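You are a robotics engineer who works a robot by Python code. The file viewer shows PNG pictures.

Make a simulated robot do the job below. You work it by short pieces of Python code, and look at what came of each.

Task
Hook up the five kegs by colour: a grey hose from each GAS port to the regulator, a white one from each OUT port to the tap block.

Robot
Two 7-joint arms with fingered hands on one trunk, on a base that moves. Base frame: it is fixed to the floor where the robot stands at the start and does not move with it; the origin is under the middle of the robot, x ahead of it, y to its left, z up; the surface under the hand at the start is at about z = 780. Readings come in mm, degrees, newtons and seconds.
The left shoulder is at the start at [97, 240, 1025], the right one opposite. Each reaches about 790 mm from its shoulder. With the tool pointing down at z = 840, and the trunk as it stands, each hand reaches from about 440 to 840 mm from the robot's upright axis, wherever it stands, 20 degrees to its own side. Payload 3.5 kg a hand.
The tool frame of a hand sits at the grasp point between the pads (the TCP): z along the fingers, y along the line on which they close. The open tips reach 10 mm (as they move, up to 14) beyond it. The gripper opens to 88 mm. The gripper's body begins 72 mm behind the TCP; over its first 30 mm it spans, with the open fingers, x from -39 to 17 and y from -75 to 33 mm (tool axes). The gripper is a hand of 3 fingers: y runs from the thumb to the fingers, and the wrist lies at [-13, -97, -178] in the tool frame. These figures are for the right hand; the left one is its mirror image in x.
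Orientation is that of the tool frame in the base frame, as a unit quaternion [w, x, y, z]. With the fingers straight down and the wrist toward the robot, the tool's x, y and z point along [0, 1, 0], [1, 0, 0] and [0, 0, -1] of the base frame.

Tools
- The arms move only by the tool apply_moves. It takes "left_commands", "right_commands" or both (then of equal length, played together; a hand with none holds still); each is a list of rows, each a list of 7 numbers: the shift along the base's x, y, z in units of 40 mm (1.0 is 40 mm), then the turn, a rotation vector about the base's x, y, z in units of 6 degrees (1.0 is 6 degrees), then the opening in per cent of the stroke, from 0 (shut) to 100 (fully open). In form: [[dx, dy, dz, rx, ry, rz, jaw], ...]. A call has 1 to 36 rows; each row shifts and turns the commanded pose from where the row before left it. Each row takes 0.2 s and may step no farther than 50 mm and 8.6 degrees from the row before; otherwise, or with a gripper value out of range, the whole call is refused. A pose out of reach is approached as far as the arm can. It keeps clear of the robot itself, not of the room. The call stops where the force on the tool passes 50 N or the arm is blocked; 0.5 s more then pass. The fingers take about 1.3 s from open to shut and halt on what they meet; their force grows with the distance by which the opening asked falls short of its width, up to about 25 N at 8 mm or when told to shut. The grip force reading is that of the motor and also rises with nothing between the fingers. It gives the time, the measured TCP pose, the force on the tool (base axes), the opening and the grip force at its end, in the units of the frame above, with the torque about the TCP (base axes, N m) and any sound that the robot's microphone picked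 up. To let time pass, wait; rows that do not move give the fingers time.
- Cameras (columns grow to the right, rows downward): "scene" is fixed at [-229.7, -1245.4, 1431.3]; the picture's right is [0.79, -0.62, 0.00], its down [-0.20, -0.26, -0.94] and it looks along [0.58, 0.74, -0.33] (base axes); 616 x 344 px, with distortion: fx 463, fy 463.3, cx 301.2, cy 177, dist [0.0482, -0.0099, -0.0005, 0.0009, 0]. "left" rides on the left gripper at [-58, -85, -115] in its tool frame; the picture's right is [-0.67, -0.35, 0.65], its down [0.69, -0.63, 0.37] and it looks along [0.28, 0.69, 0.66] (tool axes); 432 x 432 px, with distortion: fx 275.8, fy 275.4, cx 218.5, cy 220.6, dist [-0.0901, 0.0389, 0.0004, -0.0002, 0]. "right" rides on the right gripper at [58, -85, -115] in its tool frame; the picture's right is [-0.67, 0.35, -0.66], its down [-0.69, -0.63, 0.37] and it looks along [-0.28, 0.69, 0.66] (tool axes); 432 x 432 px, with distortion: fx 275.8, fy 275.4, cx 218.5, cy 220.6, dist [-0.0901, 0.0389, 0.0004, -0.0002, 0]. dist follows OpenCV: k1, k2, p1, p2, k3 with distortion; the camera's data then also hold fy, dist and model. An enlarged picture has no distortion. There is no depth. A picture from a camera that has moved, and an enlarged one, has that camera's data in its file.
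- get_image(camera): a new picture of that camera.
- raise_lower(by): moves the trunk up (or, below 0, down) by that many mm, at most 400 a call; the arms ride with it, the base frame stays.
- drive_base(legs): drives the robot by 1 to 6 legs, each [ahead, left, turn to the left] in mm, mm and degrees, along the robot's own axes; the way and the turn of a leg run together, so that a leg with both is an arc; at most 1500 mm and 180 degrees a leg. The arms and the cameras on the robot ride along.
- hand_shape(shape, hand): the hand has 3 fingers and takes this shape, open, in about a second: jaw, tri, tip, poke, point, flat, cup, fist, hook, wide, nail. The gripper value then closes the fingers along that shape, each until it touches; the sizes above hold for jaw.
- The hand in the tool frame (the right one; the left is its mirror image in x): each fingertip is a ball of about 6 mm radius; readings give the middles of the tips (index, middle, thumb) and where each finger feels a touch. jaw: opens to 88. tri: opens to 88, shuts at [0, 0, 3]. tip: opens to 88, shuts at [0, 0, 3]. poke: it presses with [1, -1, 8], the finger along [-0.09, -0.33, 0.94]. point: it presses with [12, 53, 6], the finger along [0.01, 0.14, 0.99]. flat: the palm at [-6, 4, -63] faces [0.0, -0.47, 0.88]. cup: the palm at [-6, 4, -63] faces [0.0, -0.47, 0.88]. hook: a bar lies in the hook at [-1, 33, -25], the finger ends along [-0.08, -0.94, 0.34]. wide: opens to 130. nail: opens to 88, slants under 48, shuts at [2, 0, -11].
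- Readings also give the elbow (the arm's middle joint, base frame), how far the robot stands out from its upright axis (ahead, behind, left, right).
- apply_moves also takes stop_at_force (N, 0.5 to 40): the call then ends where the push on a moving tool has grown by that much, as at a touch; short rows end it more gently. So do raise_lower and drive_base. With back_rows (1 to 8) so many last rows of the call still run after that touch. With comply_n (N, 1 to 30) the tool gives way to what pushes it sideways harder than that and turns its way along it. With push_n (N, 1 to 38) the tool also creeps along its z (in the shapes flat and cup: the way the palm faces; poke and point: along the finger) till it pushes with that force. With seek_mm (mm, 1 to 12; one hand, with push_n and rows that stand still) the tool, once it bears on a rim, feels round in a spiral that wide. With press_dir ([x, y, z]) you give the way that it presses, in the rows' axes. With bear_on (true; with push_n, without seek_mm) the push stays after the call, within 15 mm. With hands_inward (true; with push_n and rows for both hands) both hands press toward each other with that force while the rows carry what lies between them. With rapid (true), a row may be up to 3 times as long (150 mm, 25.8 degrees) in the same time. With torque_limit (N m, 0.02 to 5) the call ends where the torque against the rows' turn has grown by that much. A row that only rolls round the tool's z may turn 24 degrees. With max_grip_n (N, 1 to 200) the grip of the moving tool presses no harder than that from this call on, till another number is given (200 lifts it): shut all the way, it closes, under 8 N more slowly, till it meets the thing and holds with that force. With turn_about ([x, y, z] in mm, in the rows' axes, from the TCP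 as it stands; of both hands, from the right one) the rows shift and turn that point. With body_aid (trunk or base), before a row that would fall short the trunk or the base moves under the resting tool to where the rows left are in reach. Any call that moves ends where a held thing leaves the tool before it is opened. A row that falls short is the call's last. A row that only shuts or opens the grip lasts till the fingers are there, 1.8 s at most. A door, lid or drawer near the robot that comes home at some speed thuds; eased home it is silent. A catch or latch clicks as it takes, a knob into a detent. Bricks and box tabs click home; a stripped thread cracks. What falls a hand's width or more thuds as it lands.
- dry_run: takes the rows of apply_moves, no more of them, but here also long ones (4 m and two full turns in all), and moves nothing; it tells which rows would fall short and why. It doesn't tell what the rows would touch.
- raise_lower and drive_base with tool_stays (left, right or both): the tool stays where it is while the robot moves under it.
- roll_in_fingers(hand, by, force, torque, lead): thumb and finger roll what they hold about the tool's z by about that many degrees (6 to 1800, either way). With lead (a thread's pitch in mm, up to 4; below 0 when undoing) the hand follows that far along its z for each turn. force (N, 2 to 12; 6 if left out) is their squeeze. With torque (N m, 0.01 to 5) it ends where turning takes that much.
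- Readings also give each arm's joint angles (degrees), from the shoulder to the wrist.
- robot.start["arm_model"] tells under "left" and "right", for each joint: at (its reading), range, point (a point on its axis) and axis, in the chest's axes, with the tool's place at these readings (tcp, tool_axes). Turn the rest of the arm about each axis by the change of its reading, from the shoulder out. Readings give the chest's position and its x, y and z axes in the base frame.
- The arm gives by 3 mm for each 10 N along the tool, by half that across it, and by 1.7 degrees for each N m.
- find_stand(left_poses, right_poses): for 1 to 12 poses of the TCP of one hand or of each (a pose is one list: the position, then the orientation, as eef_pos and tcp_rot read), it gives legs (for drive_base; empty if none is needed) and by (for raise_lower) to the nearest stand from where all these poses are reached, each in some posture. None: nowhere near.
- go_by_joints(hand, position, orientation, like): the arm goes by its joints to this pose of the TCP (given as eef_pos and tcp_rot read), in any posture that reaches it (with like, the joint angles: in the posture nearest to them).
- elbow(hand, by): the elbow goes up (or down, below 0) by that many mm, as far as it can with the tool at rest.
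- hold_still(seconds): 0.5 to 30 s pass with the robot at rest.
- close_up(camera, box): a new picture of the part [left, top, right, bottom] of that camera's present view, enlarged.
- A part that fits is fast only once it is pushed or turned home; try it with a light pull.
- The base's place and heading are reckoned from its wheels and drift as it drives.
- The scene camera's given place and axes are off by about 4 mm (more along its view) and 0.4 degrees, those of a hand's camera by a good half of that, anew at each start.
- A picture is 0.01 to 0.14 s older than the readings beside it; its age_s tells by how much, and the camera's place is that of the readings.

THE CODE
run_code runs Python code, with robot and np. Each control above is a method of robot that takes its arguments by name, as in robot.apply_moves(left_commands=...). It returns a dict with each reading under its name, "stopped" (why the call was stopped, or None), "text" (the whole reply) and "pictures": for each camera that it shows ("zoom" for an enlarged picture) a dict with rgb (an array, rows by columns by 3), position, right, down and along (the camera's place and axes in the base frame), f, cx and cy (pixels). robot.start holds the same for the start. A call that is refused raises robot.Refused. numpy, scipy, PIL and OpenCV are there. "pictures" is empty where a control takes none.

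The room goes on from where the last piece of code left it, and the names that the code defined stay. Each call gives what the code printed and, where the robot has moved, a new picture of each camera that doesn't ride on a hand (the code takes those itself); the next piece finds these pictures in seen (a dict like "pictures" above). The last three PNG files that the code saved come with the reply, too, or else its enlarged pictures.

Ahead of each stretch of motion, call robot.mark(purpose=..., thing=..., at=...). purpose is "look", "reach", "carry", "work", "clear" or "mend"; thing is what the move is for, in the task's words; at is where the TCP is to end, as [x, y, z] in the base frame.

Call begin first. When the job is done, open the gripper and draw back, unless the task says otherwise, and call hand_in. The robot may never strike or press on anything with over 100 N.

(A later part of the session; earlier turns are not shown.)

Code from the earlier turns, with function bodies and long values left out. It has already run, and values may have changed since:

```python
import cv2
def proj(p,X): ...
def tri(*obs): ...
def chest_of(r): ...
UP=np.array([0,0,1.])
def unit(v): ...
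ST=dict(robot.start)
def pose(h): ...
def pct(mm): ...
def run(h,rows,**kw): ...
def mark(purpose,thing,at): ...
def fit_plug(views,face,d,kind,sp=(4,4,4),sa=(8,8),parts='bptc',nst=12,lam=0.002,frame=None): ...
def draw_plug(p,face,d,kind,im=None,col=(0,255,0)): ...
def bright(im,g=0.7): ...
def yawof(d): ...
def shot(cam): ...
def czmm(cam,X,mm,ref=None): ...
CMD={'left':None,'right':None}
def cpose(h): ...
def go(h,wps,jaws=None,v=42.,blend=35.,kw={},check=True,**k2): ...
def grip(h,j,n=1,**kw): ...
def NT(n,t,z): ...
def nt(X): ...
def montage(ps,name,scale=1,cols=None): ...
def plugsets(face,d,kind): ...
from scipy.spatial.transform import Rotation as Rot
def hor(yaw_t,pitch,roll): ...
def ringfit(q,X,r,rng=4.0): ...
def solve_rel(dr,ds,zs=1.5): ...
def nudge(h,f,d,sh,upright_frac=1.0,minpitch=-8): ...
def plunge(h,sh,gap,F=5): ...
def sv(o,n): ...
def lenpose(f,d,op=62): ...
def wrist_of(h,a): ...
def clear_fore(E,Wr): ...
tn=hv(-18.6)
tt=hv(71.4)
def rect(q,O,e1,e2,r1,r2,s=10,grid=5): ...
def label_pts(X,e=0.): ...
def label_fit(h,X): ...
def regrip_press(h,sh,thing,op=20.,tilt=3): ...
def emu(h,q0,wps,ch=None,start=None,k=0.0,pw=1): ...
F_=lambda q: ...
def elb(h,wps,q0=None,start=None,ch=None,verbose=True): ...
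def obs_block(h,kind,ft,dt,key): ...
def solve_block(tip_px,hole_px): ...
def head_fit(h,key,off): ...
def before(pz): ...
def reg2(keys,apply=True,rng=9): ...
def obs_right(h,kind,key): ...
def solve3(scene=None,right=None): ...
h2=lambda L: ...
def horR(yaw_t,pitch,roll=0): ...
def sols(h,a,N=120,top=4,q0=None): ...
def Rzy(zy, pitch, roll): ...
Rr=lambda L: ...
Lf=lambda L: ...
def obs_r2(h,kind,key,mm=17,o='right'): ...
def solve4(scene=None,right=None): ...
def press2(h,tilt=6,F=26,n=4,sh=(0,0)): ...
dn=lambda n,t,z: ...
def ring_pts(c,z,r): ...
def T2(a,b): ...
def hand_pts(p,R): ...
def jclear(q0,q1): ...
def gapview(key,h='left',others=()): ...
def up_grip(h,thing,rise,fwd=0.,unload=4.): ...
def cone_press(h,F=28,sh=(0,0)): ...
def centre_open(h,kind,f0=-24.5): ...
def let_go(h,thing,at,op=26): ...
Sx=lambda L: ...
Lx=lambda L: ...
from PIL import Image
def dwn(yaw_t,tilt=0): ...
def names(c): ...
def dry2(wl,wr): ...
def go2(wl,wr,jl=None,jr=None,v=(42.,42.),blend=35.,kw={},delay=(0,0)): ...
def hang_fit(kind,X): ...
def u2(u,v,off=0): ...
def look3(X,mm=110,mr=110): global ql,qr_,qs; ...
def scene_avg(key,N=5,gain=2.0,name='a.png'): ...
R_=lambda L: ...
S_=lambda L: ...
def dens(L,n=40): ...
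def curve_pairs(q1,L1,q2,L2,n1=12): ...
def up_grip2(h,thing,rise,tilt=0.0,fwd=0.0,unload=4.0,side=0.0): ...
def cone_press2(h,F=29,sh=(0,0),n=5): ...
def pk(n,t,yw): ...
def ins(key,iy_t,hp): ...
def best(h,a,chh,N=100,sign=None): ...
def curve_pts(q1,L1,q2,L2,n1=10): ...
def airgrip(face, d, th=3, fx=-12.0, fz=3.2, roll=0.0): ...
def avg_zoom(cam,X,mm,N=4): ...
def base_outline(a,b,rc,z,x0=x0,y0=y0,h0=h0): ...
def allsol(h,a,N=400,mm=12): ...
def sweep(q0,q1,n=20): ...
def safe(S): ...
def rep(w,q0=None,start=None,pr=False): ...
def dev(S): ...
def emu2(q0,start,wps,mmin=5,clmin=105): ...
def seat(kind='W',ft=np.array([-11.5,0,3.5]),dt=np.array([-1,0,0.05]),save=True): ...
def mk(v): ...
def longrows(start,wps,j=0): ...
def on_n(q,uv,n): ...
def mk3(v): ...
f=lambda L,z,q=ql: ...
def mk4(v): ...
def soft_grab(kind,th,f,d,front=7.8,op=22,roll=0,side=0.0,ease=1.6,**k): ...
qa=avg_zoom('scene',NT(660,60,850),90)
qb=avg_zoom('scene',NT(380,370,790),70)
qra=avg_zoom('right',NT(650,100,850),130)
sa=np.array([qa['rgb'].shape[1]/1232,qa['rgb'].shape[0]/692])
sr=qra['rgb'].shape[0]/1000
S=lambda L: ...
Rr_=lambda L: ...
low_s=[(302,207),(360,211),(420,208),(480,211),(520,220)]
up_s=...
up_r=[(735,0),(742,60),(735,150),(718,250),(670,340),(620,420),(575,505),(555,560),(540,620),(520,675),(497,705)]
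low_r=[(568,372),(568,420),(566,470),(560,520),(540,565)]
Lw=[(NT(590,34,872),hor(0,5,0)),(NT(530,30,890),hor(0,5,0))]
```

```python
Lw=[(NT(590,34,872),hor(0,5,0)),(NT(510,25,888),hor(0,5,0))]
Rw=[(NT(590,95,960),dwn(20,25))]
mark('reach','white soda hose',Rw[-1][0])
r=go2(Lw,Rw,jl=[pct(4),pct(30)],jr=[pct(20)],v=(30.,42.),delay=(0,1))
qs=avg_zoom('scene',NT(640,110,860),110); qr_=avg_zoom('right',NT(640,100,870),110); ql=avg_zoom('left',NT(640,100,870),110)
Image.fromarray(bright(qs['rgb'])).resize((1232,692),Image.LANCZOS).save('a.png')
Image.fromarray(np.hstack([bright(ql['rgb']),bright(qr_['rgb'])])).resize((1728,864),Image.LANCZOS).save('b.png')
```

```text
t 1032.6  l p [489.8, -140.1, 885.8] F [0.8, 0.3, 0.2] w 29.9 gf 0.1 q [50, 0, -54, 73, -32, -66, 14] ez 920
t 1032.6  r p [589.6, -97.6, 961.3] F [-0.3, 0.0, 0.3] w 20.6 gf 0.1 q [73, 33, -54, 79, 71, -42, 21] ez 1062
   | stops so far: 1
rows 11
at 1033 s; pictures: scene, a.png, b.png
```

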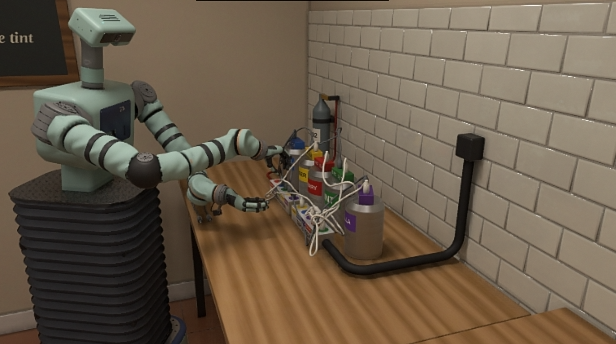

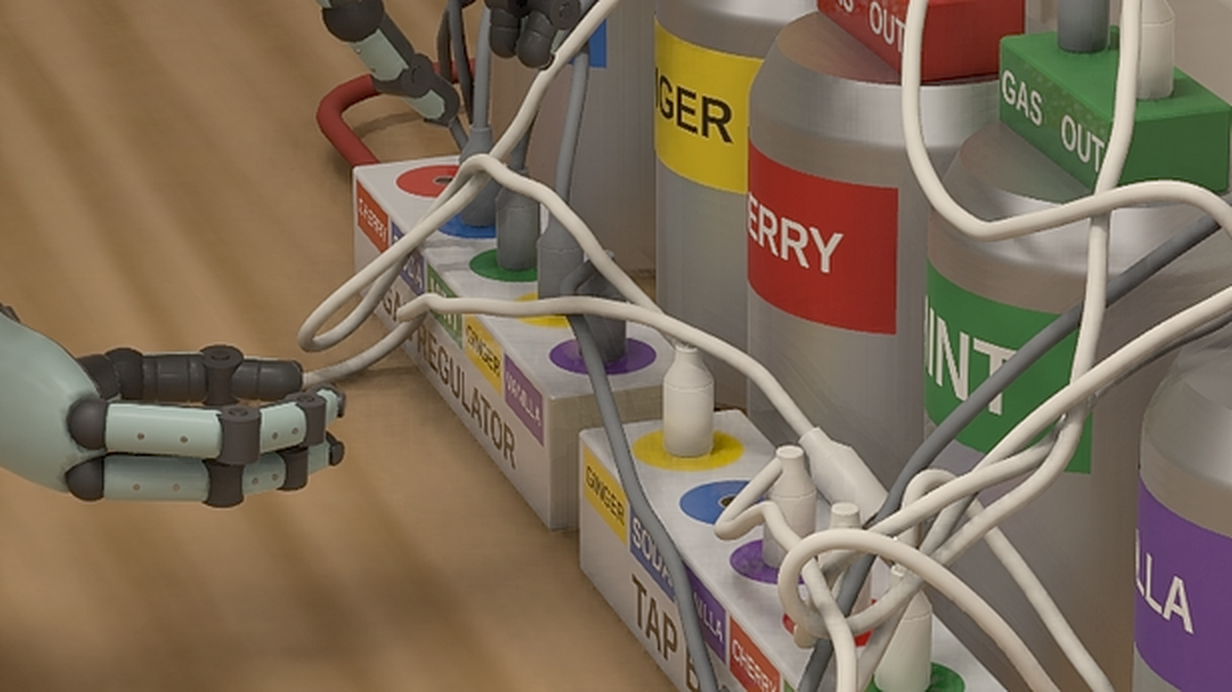

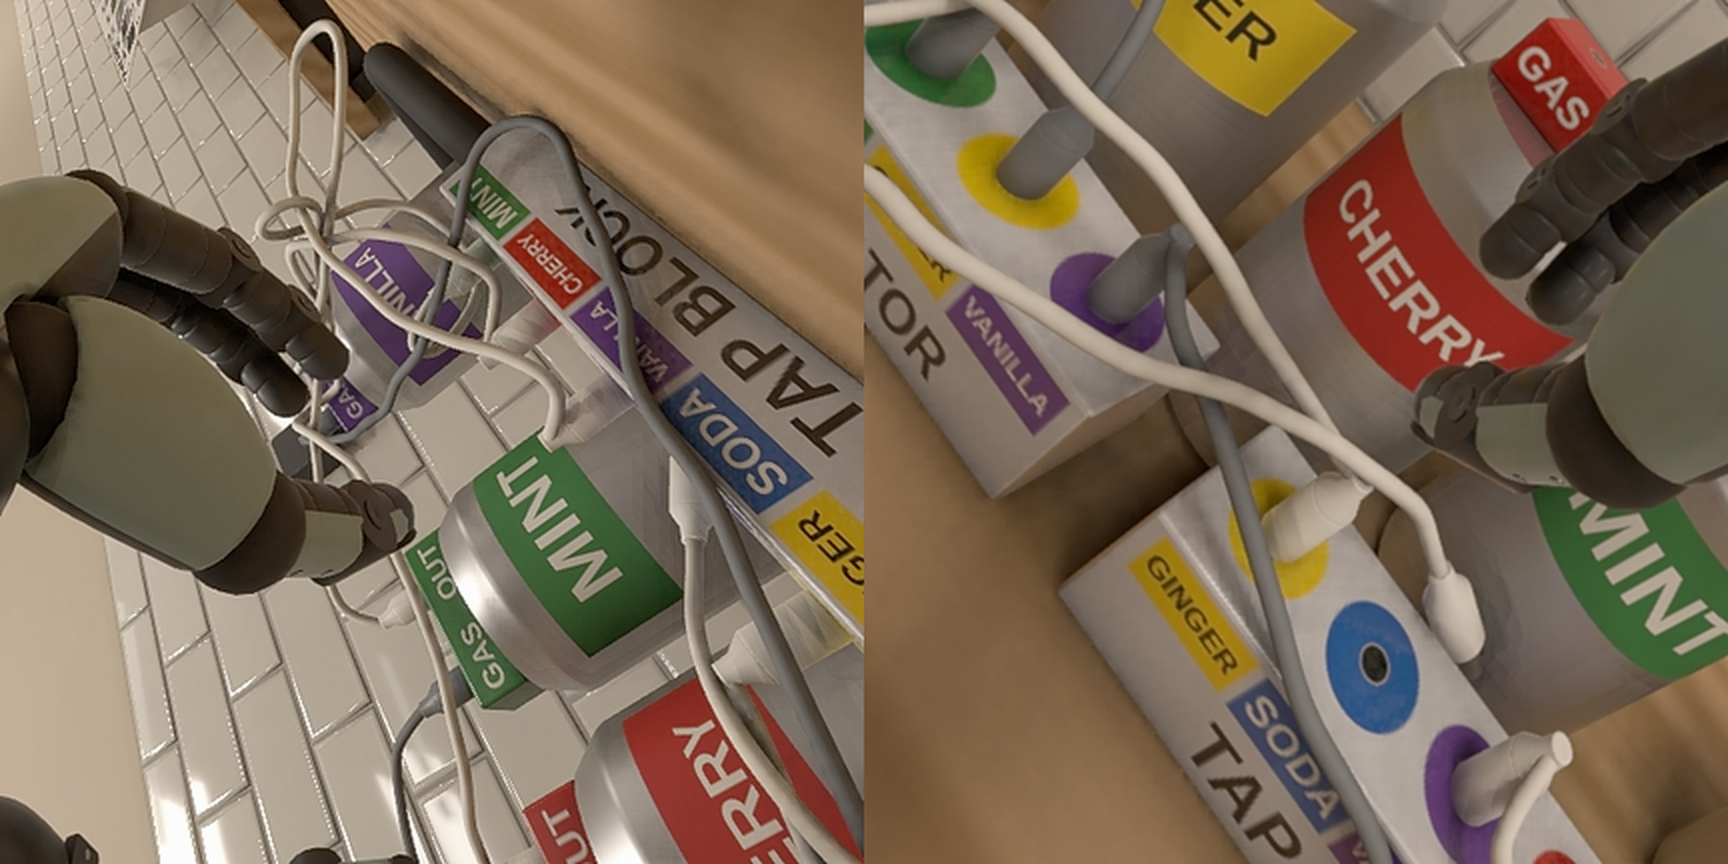

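```python
sa=np.array([qs['rgb'].shape[1]/1232,qs['rgb'].shape[0]/692])
S=lambda L:[tuple(np.array(p)*sa) for p in L]; Rr_=lambda L:[((p[0]-864)/2,p[1]/2) for p in L]; Ll=lambda L:[(p[0]/2,p[1]/2) for p in L]
w1s=[(425,303),(470,305),(520,309),(570,305),(620,311),(670,325),(720,350),(765,380),(790,410),(810,435)]
w1r=[(866,180),(905,218),(950,258),(1010,293),(1070,325),(1110,352),(1160,372),(1210,385),(1260,407),(1320,436),(1380,478),(1418,508),(1436,550),(1442,575)]
print('W1'); curve_pairs(qs,S(w1s),qr_,Rr_(w1r),14)
gs=[(490,168),(540,195),(575,228),(605,265),(635,295),(660,315)]
gr=[(985,8),(1030,45),(1070,90),(1120,135),(1170,185),(1215,250),(1250,310),(1290,370),(1330,425)]
print('ginger'); curve_pairs(qs,S(gs),qr_,Rr_(gr),8)
vs=[(578,320),(595,375),(615,440),(640,505),(670,560),(690,620),(705,680)]
vr=[(1175,260),(1180,330),(1210,410),(1240,490),(1265,570),(1290,660),(1320,745),(1355,810),(1380,860)]
print('grey'); curve_pairs(qs,S(vs),qr_,Rr_(vr),8)
print('neck',nt(tri((qs,S([(812,436)])[0]),(qr_,Rr_([(1441,572)])[0]))[0]).round(1), 'L', nt(tri((ql,Ll([(692,540)])[0]),(qr_,Rr_([(1441,572)])[0]))[0]).round(1))
```

```text
W1
[]
[(608, 185, 847)]
[(614, 167, 851)]
[(618, 146, 858)]
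[(625, 131, 864)]
[(633, 121, 866)]
[(640, 109, 868)]
[(647, 99, 868), (632, 53, 887)]
[(654, 88, 867), (643, 55, 880)]
[(661, 80, 863), (652, 55, 874)]
[(669, 76, 858), (662, 55, 867)]
[(679, 77, 850), (669, 51, 861)]
[(691, 91, 834), (673, 43, 855)]
[(702, 100, 819), (678, 37, 848)]
ginger
[(638, 243, 872), (606, 142, 910)]
[(650, 249, 864), (640, 217, 876), (638, 209, 879), (620, 152, 900)]
[(664, 263, 850), (652, 224, 866), (649, 216, 869), (628, 151, 893)]
[(634, 143, 887)]
[(636, 127, 884)]
[(635, 104, 883)]
[(641, 99, 877)]
[]
grey
[(629, 122, 861)]
[(625, 93, 854)]
[(623, 70, 846)]
[(621, 48, 837)]
[(620, 22, 832)]
[(621, 1, 825)]
[]
[]
neck [679.1  38.1 847.4] L [678.   37.1 848.7]
at 1033 s; pictures: none, as the robot has not moved
```

```python
HP=NT(612,174,850); Rp=dwn(16,20)
Lw=[(NT(505,15,874),hor(0,6,0))]
Rw=[(HP+dn(-22,-5,40),Rp)]
dry2(Lw,Rw+[(HP,Rp)])
mark('reach','white soda hose',HP)
r=go2(Lw,Rw,jl=[pct(30)],jr=[pct(17)],v=(20.,32.))
qs=avg_zoom('scene',HP,70); qr_=avg_zoom('right',HP+[0,0,15],70); ql=shot('left')
Image.fromarray(bright(qs['rgb'])).resize((1232,692),Image.LANCZOS).save('a.png')
Image.fromarray(np.hstack([bright(ql['rgb']),bright(qr_['rgb'])])).resize((1728,864),Image.LANCZOS).save('b.png')
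print(proj(qs,HP[None])*2,proj(qr_,HP[None])*2+[864,0],proj(ql,HP[None])*2)
```

```text
6 every row is in reach
left fingertips at the last pose, as now bent (base frame): [[478.0, -168.0, 867.0], [480.0, -168.0, 882.0], [491.0, -128.0, 873.0]]
right fingertips at the last pose, as now bent (base frame): [[652.0, -27.0, 853.0], [651.0, -41.0, 853.0], [621.0, -30.0, 842.0]]
t 1034.3  l p [481.3, -146.3, 872.6] F [0.0, 0.2, 0.0] w 29.9 gf 0.0 q [50, -2, -55, 68, -33, -65, 16] ez 923
t 1034.3  r p [612.7, -27.5, 890.7] F [-0.2, -0.1, 0.5] w 17.2 gf 0.0 q [69, 21, -56, 76, 52, -48, 38] ez 1019
   | stops so far: 1
rows 6
[[621.19 327.87]] [[1238.6   457.44]] [[1297.97 1417.17]]
at 1034 s; pictures: scene, a.png, b.png
```

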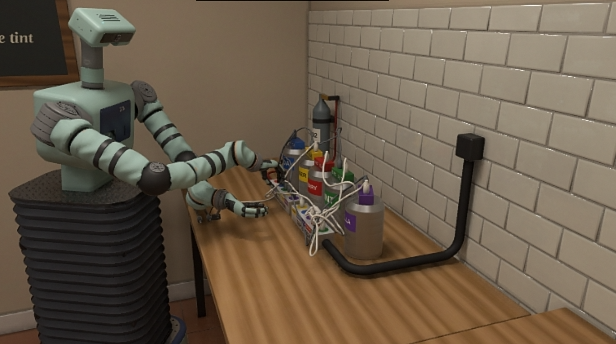

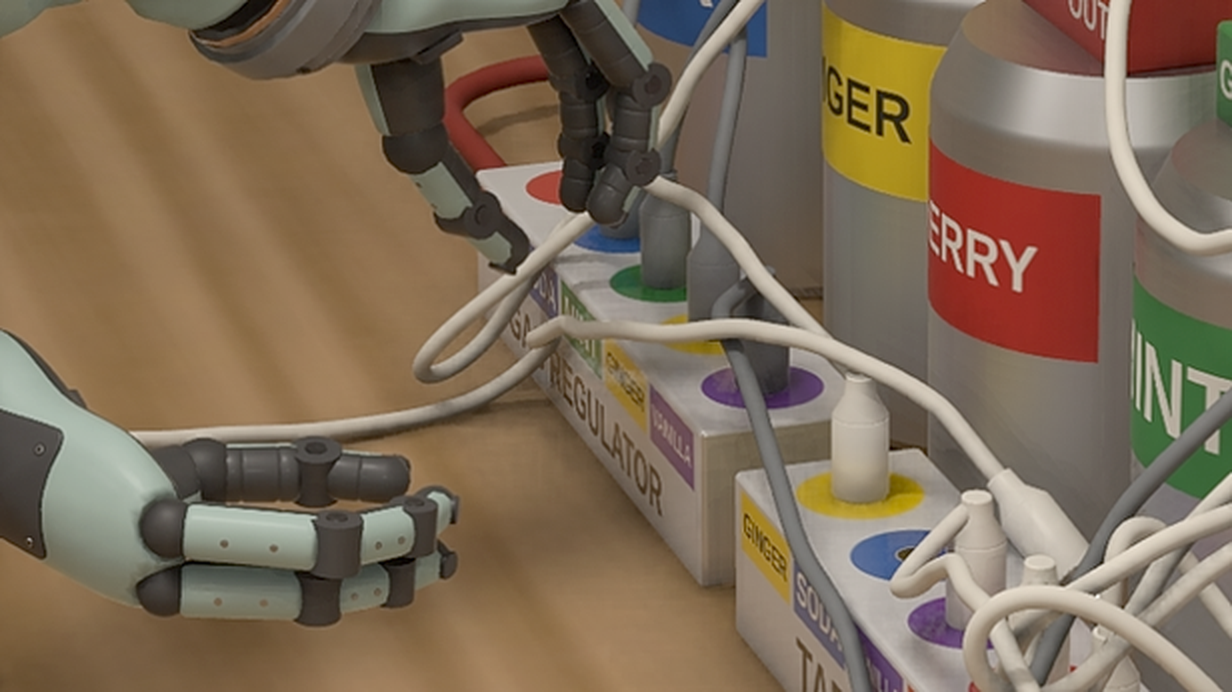

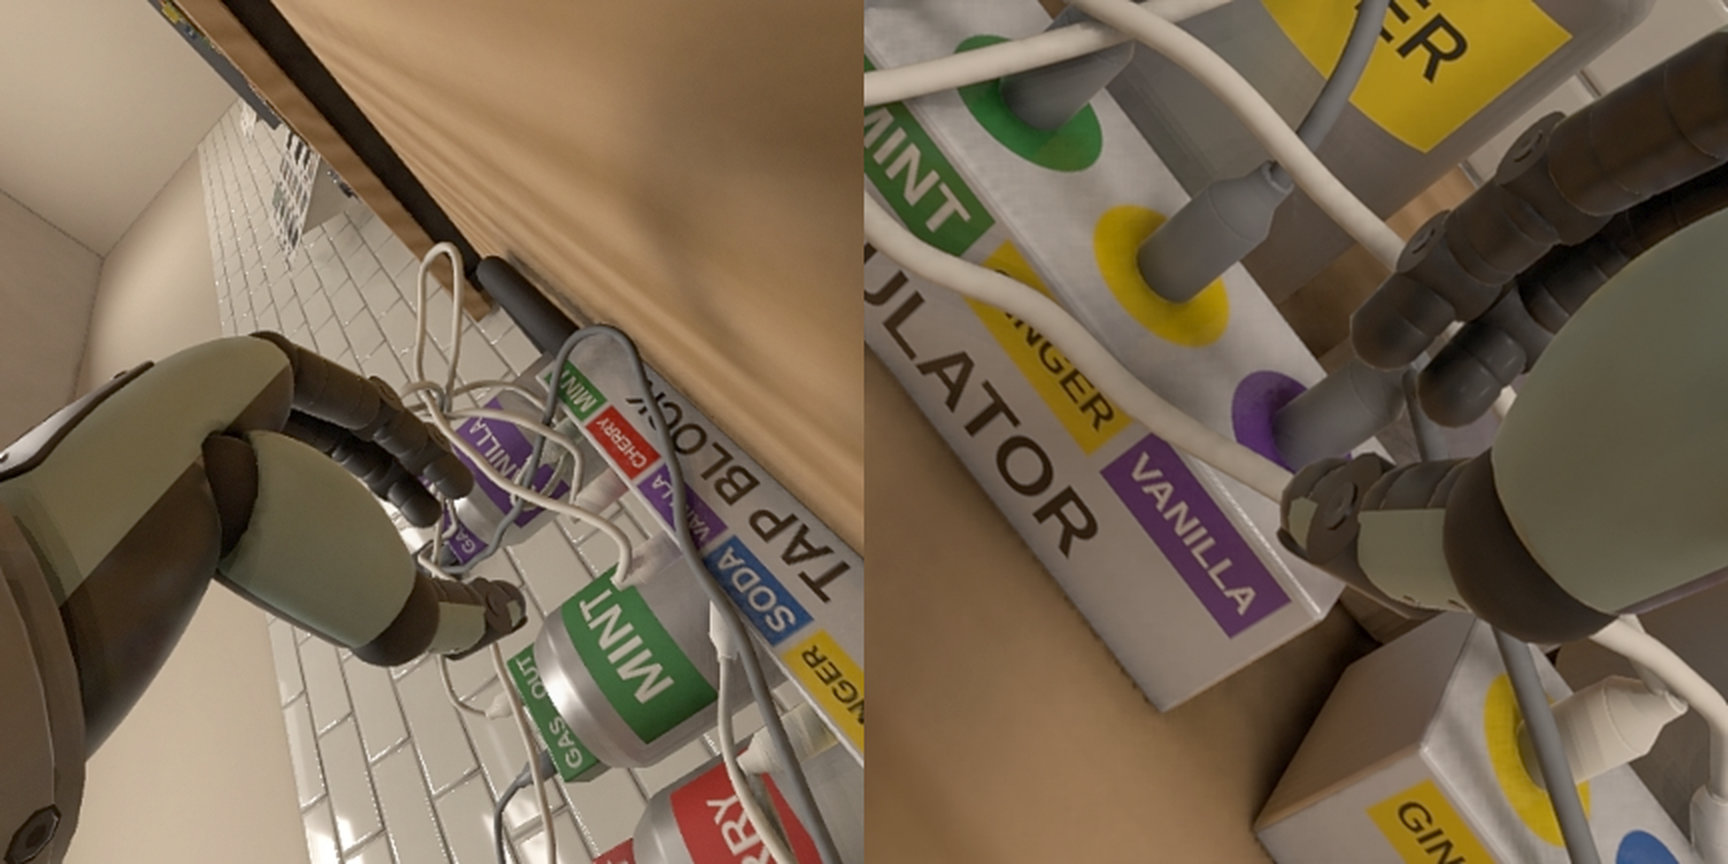

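```python
r=go('right',[(HP+dn(-6,-1,18),Rp),(HP+dn(-0.3,0,0),Rp)],jaws=[pct(16),pct(15)],v=16,blend=12,kw=dict(stop_at_force=3))
qs=avg_zoom('scene',HP,40); qr_=avg_zoom('right',HP,45)
montage([bright(qs['rgb']),bright(qr_['rgb'])],'a.png',1.6)
```

```text
t 1036.6  r p [634.4, -30.3, 850.0] F [0.0, 0.3, 0.1] w 15.3 gf 0.1 q [69, 15, -58, 64, 50, -39, 32] ez 1011
   | stops so far: 1
   err [-0.8 -0.1  0. ] ang 0.49 rows 4
at 1037 s; pictures: scene, a.png
```

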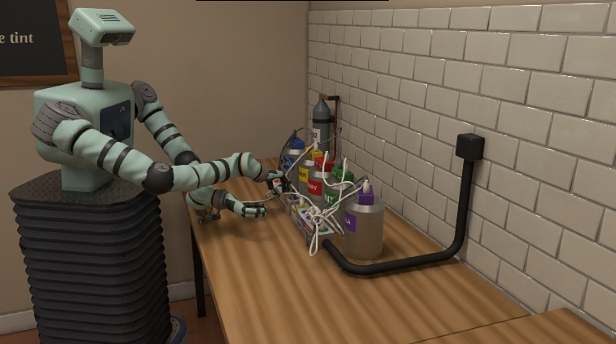

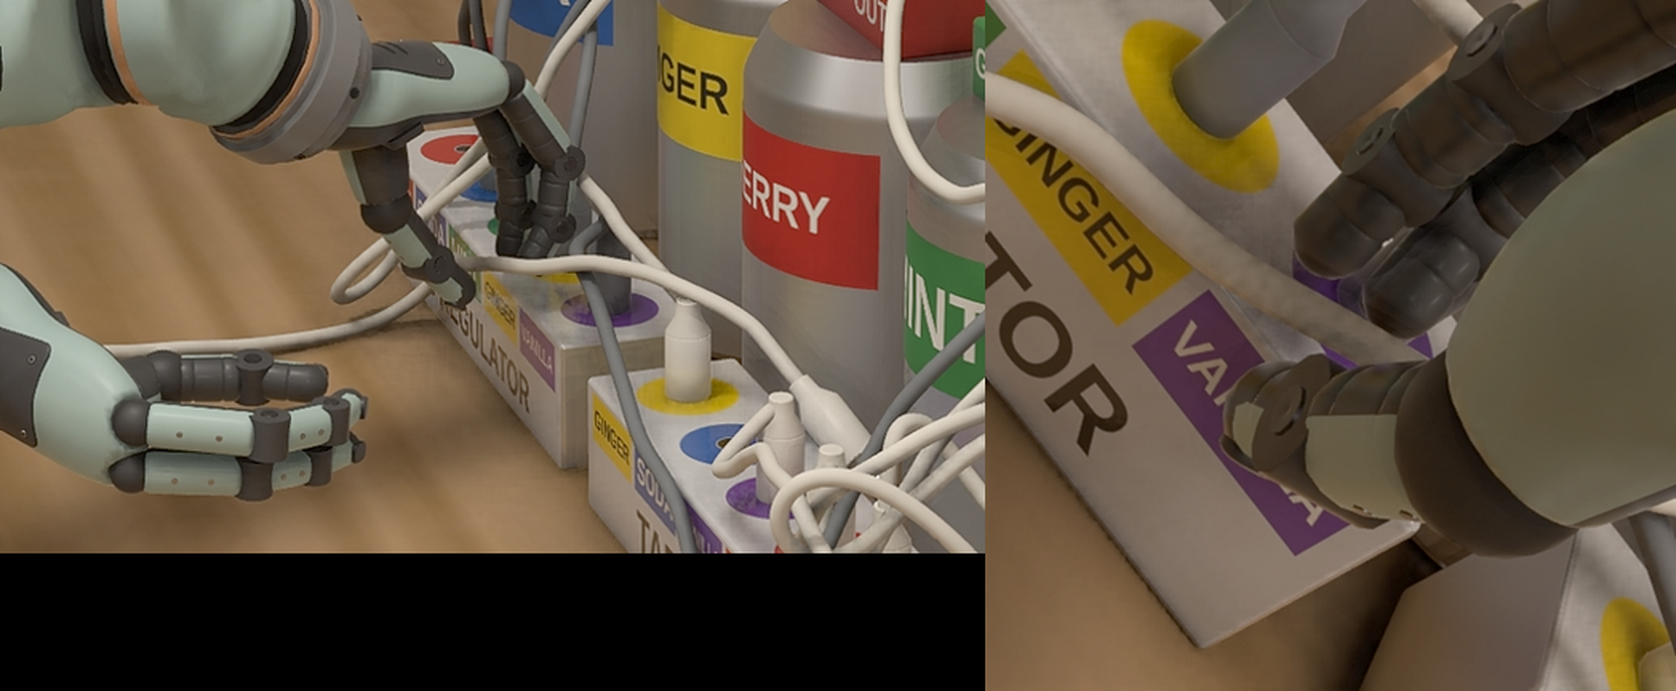

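```python
L1=[(x/1.6,y/1.6) for x,y in[(470,264),(500,267),(530,267),(560,265),(590,266)]]
L2=[((x-985.6)/1.6,y/1.6) for x,y in[(1090,135),(1140,188),(1185,232),(1230,262),(1290,300),(1340,328),(1400,355)]]
C=curve_pts(qr_,L2,qs,L1,10); p,R=pose('right'); print(((C-p)@R).round(1))
```

```text
[[ 37.4  14.7  24.2]
 [ 32.   11.4  20.1]
 [ 27.    7.6  15.7]
 [ 21.9   4.9  12.1]
 [ 16.6   4.2  10. ]
 [ 11.    4.3   8.4]
 [  5.5   4.3   6.5]
 [ -0.1   4.6   4.8]
 [ -5.9   5.4   3.3]
 [-11.9   7.    1.9]]
at 1037 s; pictures: none, as the robot has not moved
```

```python
p,R=cpose('right')
Ry_=Rot.from_rotvec(R[:,1]*np.radians(-12)).as_matrix()
Rn=Ry_@R; print((Rn.T@(R@unit(np.array([1,0,0.3])))).round(2))
d_=R@np.array([0,3.5,5.0])
rv=np.degrees(Rot.from_matrix(Ry_).as_rotvec())
r=run('right',[[*(d_/80).tolist(),*(rv/12).tolist(),pct(15)]]*2); CMD['right']=None
r=grip('right',0,max_grip_n=20)
print(r['text'][-700:])
qs=czmm('scene',HP,40); qr_=czmm('right',HP,45)
montage([bright(qs['rgb']),bright(qr_['rgb'])],'a.png',1.6)
```

```text
[1.   0.   0.08]
t 1037.5  r p [639.4, -30.1, 846.9] F [0.7, -0.5, 0.7] w 15.2 gf 0.0 q [67, 11, -57, 65, 32, -48, 42] ez 1001
   | stops so far: 1
t 1038.6  r p [639.4, -30.2, 847.1] F [-0.5, -0.2, -0.5] w 0.0 gf 10.0 q [67, 11, -57, 65, 32, -48, 42] ez 1001
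   | stops so far: 1
, 0.72, 0.665, 0.041]
right_force: [-0.5, -0.2, -0.5]
right_mean force: [-0.1, 0.21, 0.24]
right_ft_torque: [0.0, -0.02, 0.04]
right_grip_width: 0.0
right_grip_force: 10.0
right_shape: jaw
right_fingertips: [[6.0, 3.8, 4.4], [-9.0, 2.4, 4.9], [0.2, -6.3, 4.1]]
right_joint angles: [67.4, 10.8, -56.9, 65.1, 31.5, -47.8, 42.0]
right_elbow: [202.0, -36.8, 1000.9]
right joints allow a turn about the tool's z of: [0.0, -20.0]
trunk travel left (down, up): [-222.0, 233.0]
robot x, y, heading: [132.7, 348.0, -46.7]
stands out: [654.0, 241.0, 308.0, 303.0]
chest position: [141.0, 337.3, 1144.6]
chest axes: [[0.677, -0.7212, -0.1466], [0.7291, 0.6844, 0.0002], [0.1002, -0.107, 0.9892]]
stops so far: 1
at 1039 s; pictures: scene, a.png
```

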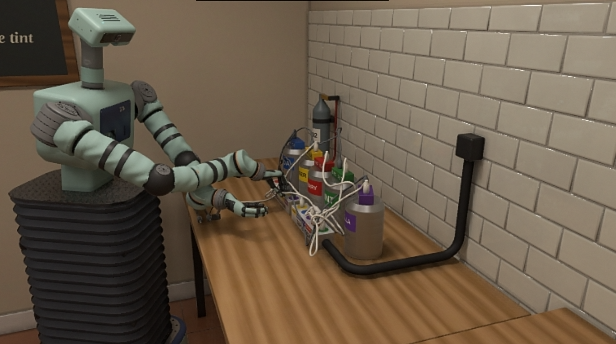

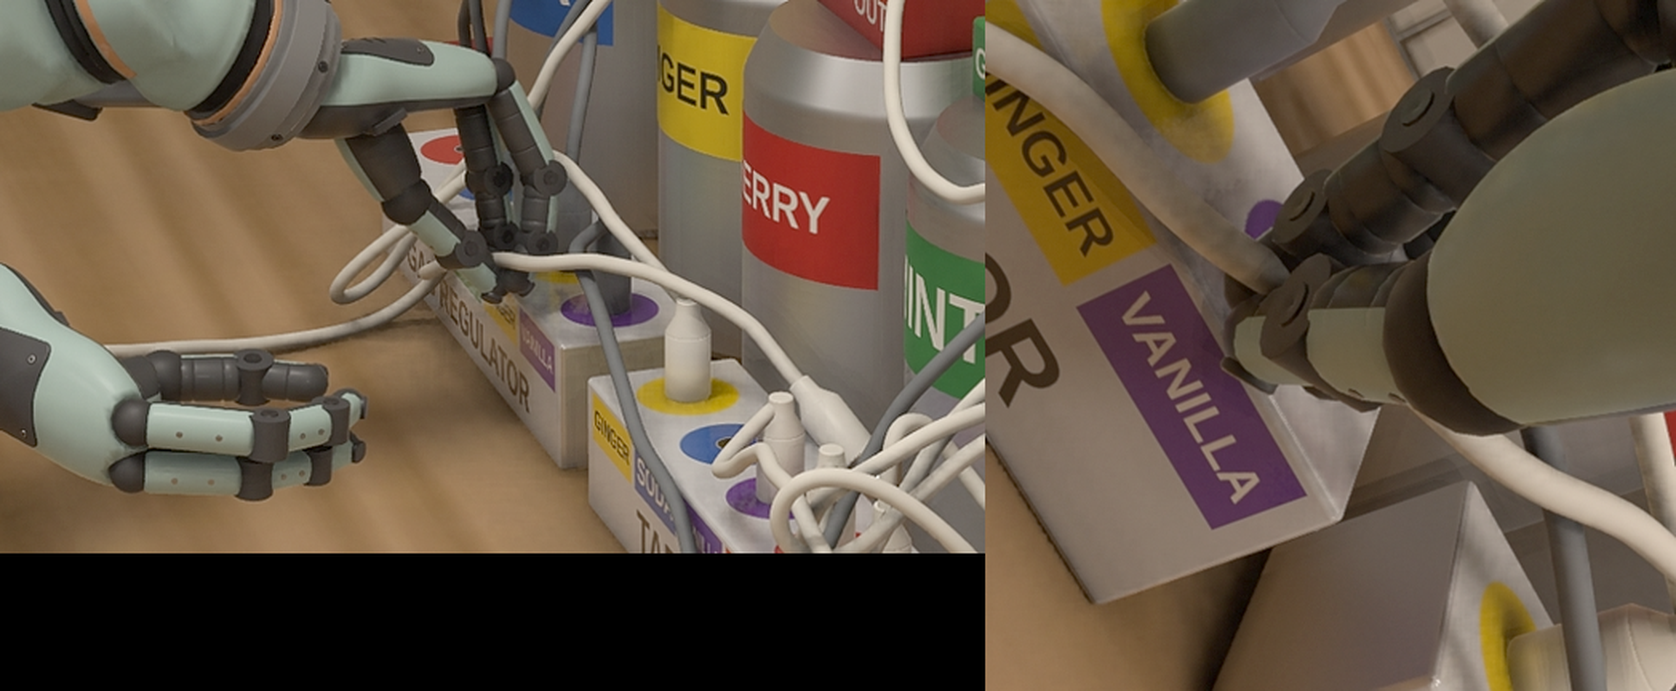

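```python
mark('mend','white soda hose',pose('right')[0]-4*pose('right')[1][:,2])
p,R=pose('right'); d_=R@np.array([0,0,-4.2])
r=run('right',[[0,0,0,0,0,0,pct(12)],[*(d_/40).tolist(),0,0,0,pct(12)]]); CMD['right']=None
r=grip('right',0,max_grip_n=20)
print([l for l in r['text'].split('\n') if 'touch' in l or 'fingertips' in l])
qs=czmm('scene',HP,20); qr_=czmm('right',pose('right')[0],25)
montage([bright(qs['rgb']),bright(qr_['rgb'])],'a.png',1.6)
```

```text
t 1040.5  r p [638.0, -30.6, 851.2] F [-0.1, 0.3, -0.4] w 11.1 gf 0.0 q [67, 11, -57, 66, 32, -49, 42] ez 996
   | stops so far: 1
t 1041.4  r p [638.1, -30.6, 851.0] F [-1.1, 0.0, 0.8] w 0.0 gf 10.8 q [67, 11, -57, 66, 32, -49, 42] ez 996
   | stops so far: 1
['left_fingertips: [[-5.4, 21.5, 2.7], [8.7, 20.7, 3.1], [-0.4, -20.8, 2.0]]', 'right_fingertips: [[5.9, 4.5, 4.2], [-9.9, 3.4, 5.7], [-0.4, -9.5, 4.0]]']
at 1042 s; pictures: scene, a.png
```

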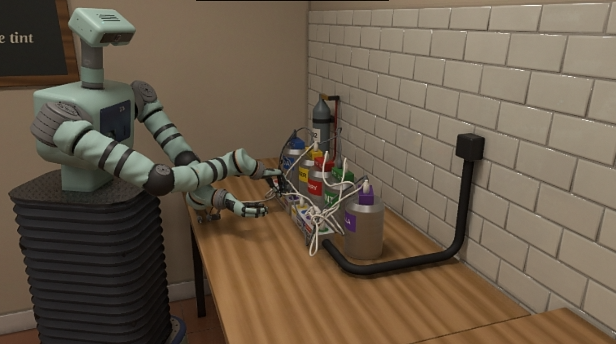

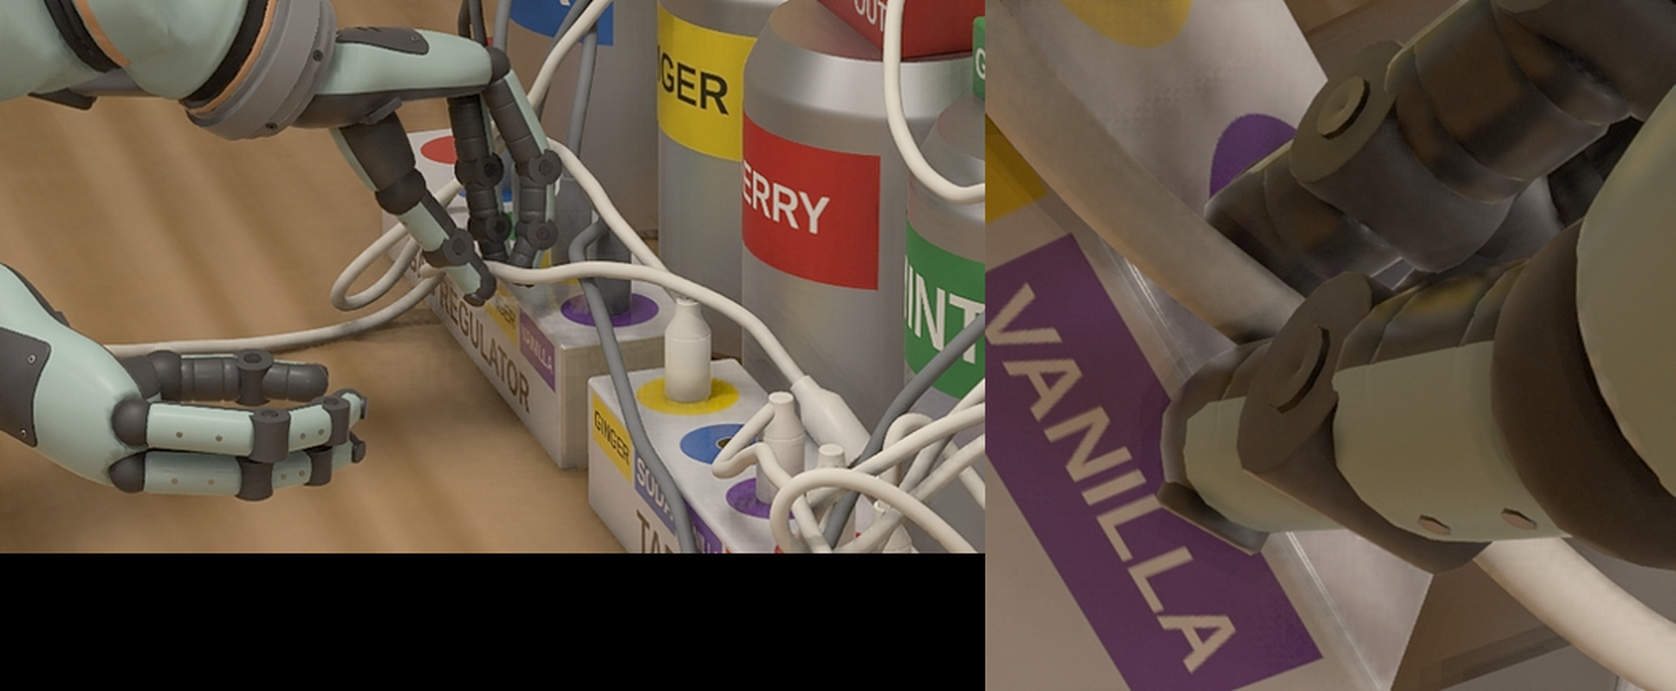

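```python
p,R=cpose('right')
def rolly(R,a): return Rot.from_rotvec(R[:,1]*np.radians(a)).as_matrix()@R
print(rolly(R,-20)[:,0].round(2),R[:,0].round(2))
sgn_=1 if rolly(R,20)[2,0]>R[2,0] else -1
W=[(NT(602,166,890),rolly(R,4*sgn_)),(NT(606,128,965),rolly(R,20*sgn_))]
mark('carry','white soda hose',NT(610,90,1060))
r=go('right',W,v=30,blend=25,kw=dict(stop_at_force=4))
look3(NT(630,90,900),150,130)
```

```text
[ 0.21  0.84 -0.5 ] [ 0.11  0.97 -0.2 ]
t 1046.9  r p [616.0, -70.5, 964.8] F [-0.4, -0.1, -0.9] w 0.0 gf 20.0 q [76, 25, -50, 70, 78, -50, 22] ez 1062
   | stops so far: 1
   err [ 0.8  1.5 -0.2] ang 0.28 rows 7
at 1048 s; pictures: scene, a.png, b.png
```

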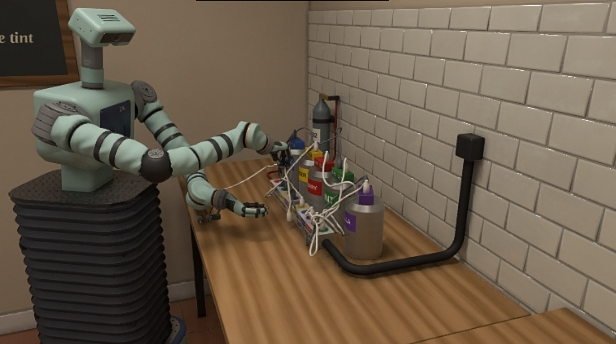

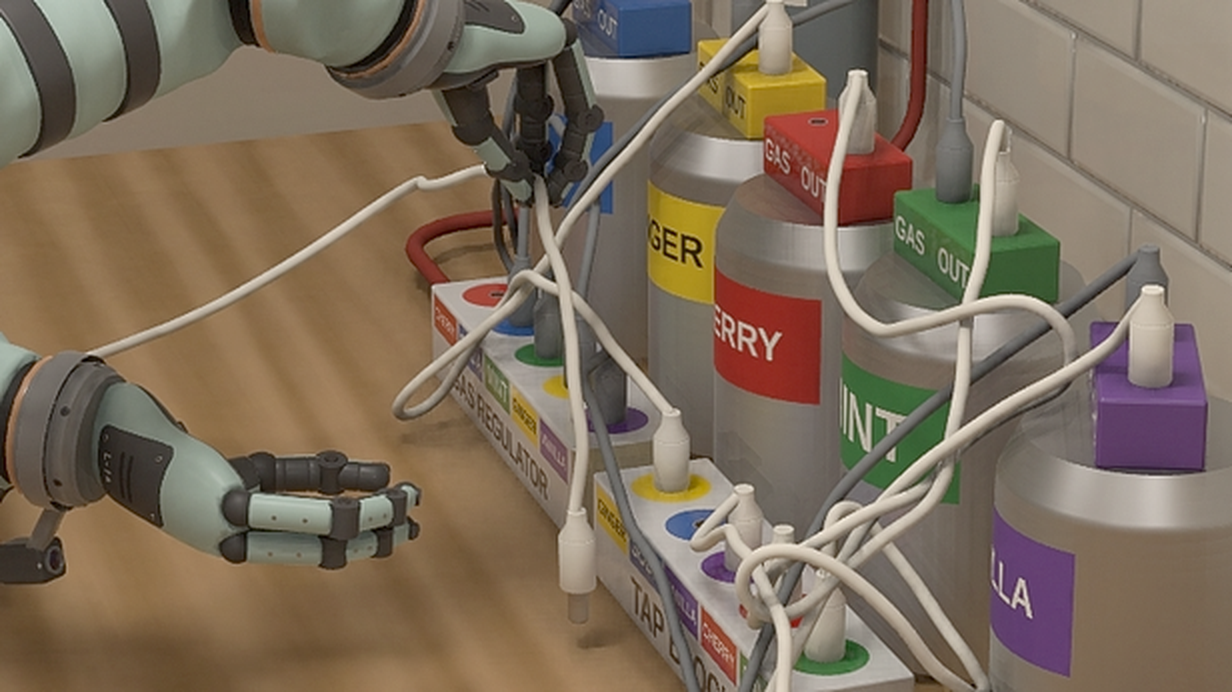

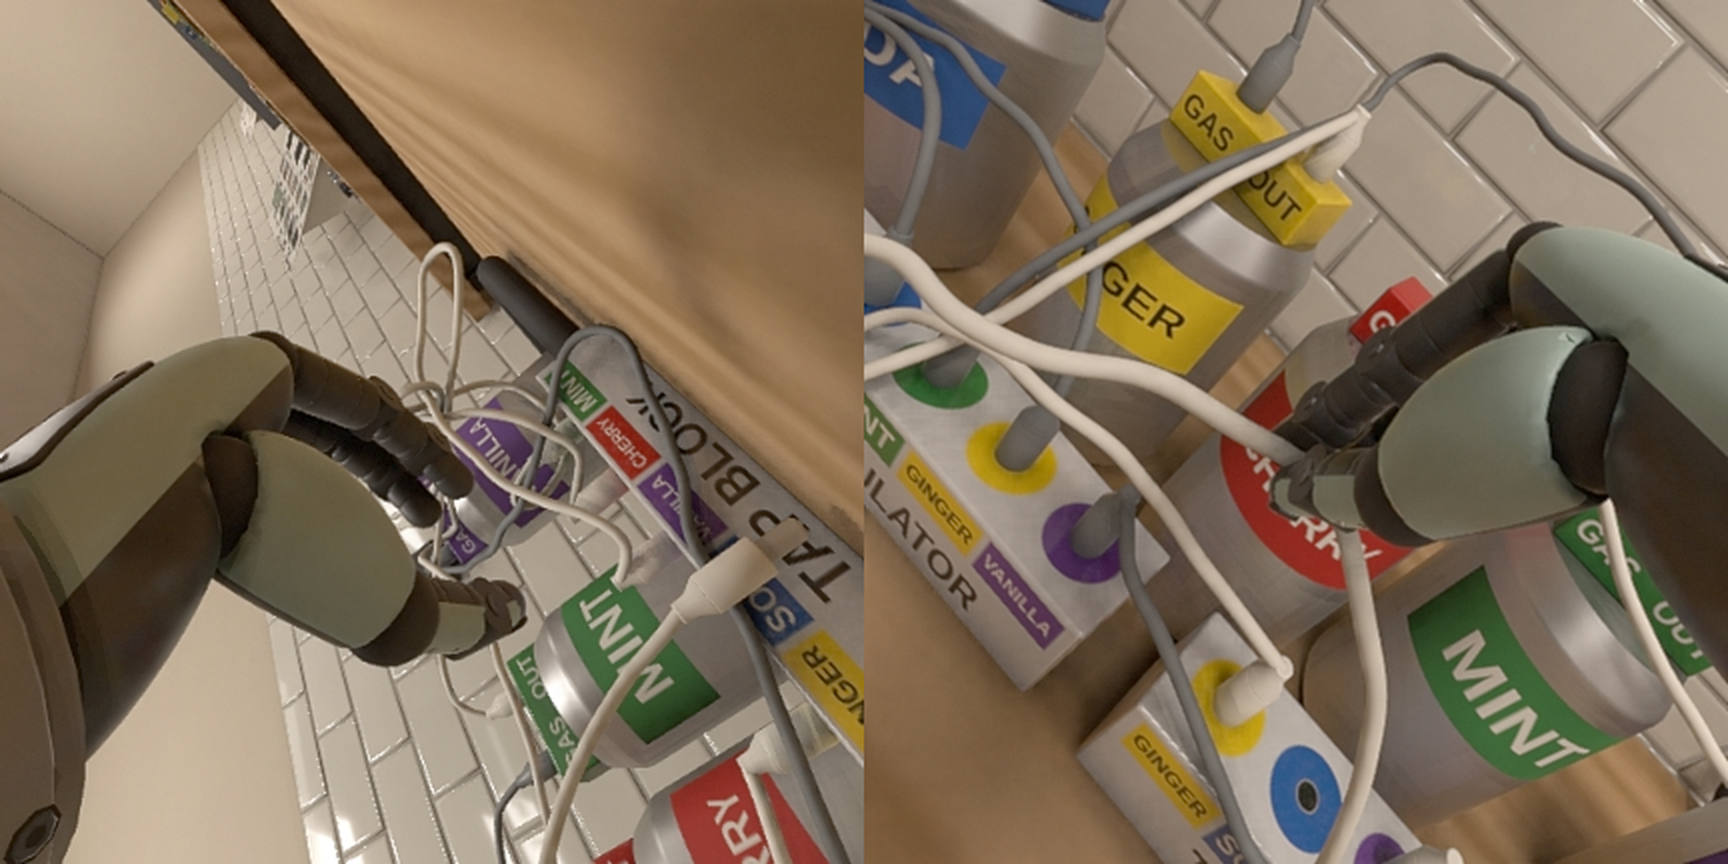

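```python
sa=qs['rgb'].shape[1]/1232
Xf,e=tri((qs,(577*sa,590*sa)),(ql,(757/2,552/2))); Xn,e2=tri((qs,(577*sa,510*sa)),(ql,(678/2,612/2)))
print(nt(Xf).round(1),nt(Xn).round(1),e,e2)
vs=[czmm('left',Xf,40),czmm('scene',Xf,40)]
fc,dd,sc=fit_plug(vs,Xf,unit(Xf-Xn),'W',sp=(4,4,4),sa=(6,6))
print(nt(fc).round(1),'d',(dd@tn).round(3),(dd@tt).round(3),sc)
montage([np.array(bright(draw_plug(q_,fc,dd,'W'),0.8)) for q_ in vs],'a.png',1.3)
print(nt(pose('right')[0]).round(1))
```

```text
[592.8  33.  809.1] [593.5  34.1 844.8] [0.8, 0.8] [0.4, 0.4]
[592.4  34.1 809.3] d 0.007 -0.004 0.45521190615266666
[606.3 129.7 964.8]
at 1048 s; pictures: a.png
```

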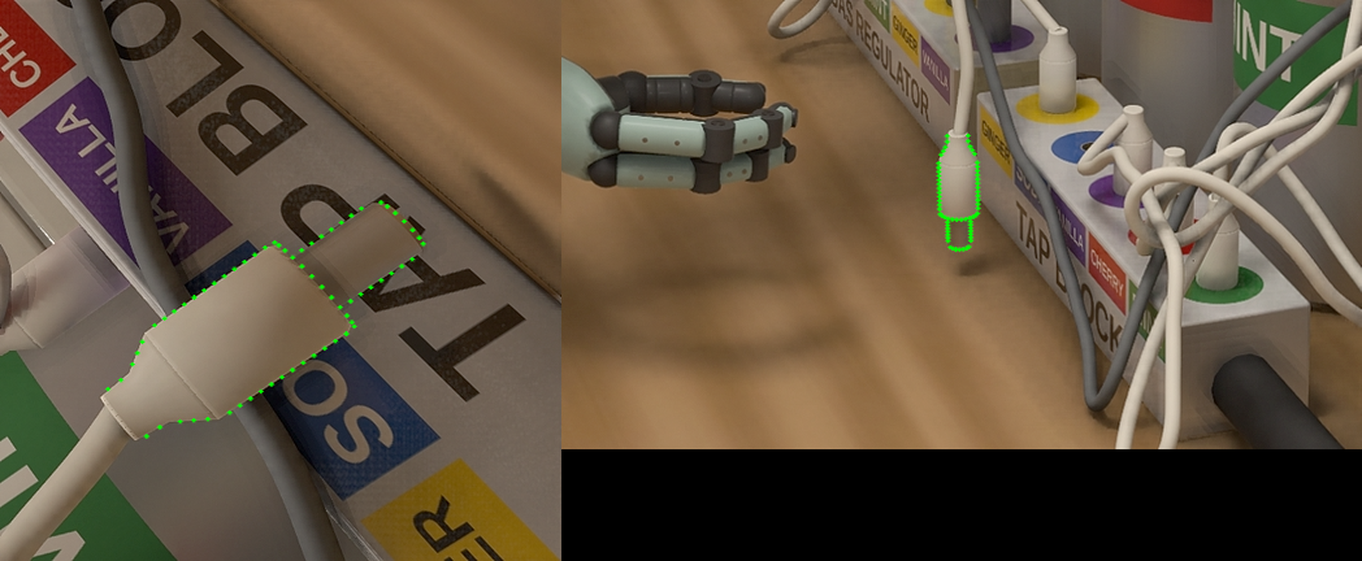

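```python
p,R=cpose('right'); Rl=hor(-2,5.5,0); FT=np.array([-11.5,-0.5,3.0])
sh=dn(8,0,57); fc2=fc+sh
pl=fc2-Rl@FT
Lw=[(pl-30*Rl[:,2],Rl)]; Rw=[(p+sh,R)]
mark('reach','white soda hose plug',pl)
r=go2(Lw,Rw,jl=[pct(27)],jr=[0],v=(22.,18.),delay=(1,0))
vs=[czmm('left',fc2,40),czmm('scene',fc2,40)]
fc,dd,sc=fit_plug(vs,fc2,-UP,'W',sp=(8,8,5),sa=(5,5))
print(nt(fc).round(1),'d',(dd@tn).round(3),(dd@tt).round(3),sc)
vs2=[czmm('left',fc2,40),czmm('scene',fc2,40)]
montage([np.array(bright(draw_plug(q_,fc,dd,'W'),0.8)) for q_ in vs2],'a.png',1.3)
```

```text
t 1049.4  l p [549.4, -148.6, 881.2] F [-0.3, -1.1, 0.2] w 28.8 gf 0.1 q [54, 7, -54, 69, -29, -57, 16] ez 938
t 1049.4  r p [624.0, -73.4, 1021.3] F [0.4, 0.2, -0.2] w 0.0 gf 19.8 q [82, 26, -48, 69, 83, -56, 24] ez 1091
   | stops so far: 1
rows 6
[600.4  36.2 866.5] d 0.003 -0.01 0.38674714032178703
at 1050 s; pictures: scene, a.png
```

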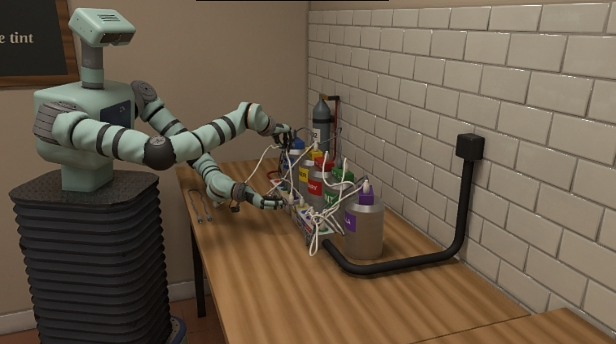

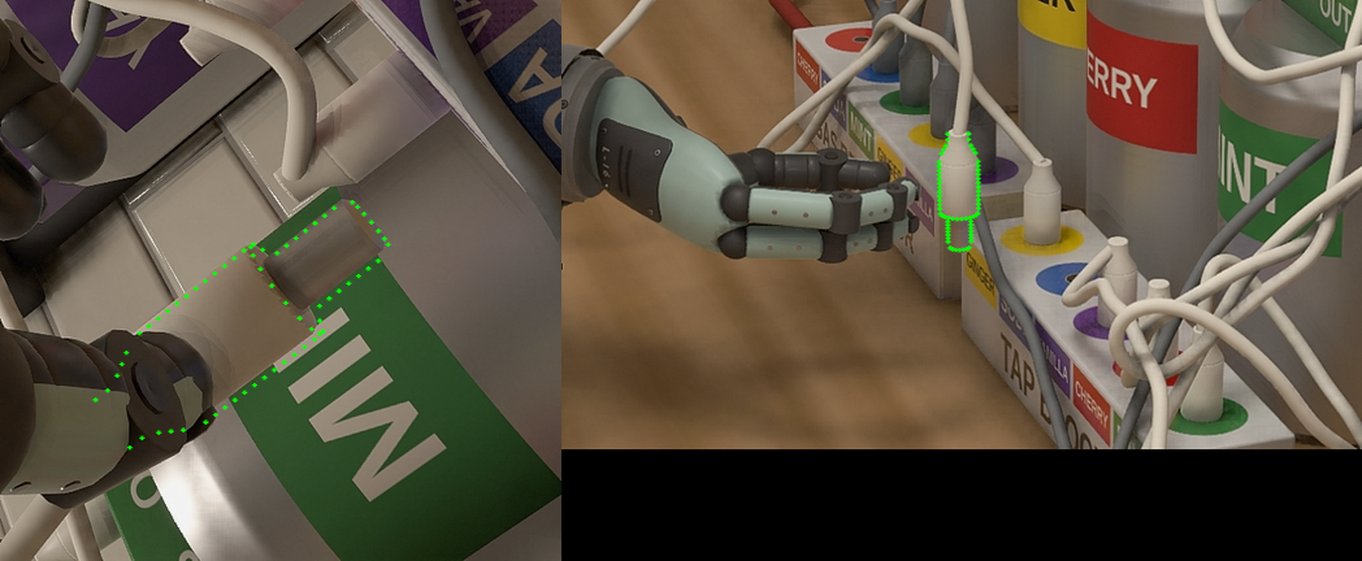

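```python
pl=fc-Rl@FT
r=go('left',[(pl,Rl)],jaws=[pct(23)],v=14)
p,R=pose('left')
vs=[czmm('left',fc+[0,0,8],28),czmm('scene',fc+[0,0,8],20)]
fc3,dd,sc=fit_plug(vs,fc,-UP,'W',sp=(3,3,3),sa=(3,3))
print('in tool',((fc3-p)@R).round(1),(dd@R).round(3),sc, ST['left_fingertips'])
ims=[]
for q_ in vs:
    im=np.array(bright(draw_plug(q_,fc3,dd,'W'),0.8))
    for T_ in ST['left_fingertips']:
        u=proj(q_,(p+R@np.array(T_))[None])[0]; cv2.circle(im,(int(u[0]),int(u[1])),2,(255,0,0),-1)
    ims.append(im)
montage(ims,'a.png',1.6)
```

```text
t 1051.2  l p [579.6, -157.1, 877.2] F [0.5, 0.7, -0.3] w 24.1 gf 0.1 q [56, 8, -54, 64, -31, -52, 18] ez 948
   | stops so far: 1
   err [ 1.  -0.2 -1.1] ang 0.13 rows 4
in tool [-9.3 -0.6  1.1] [-1.   -0.01  0.09] 0.36163556560860255 [[-5.5, 17.0, 2.3], [9.0, 17.9, 3.3], [-0.2, -17.0, 2.2]]
at 1051 s; pictures: scene, a.png
```

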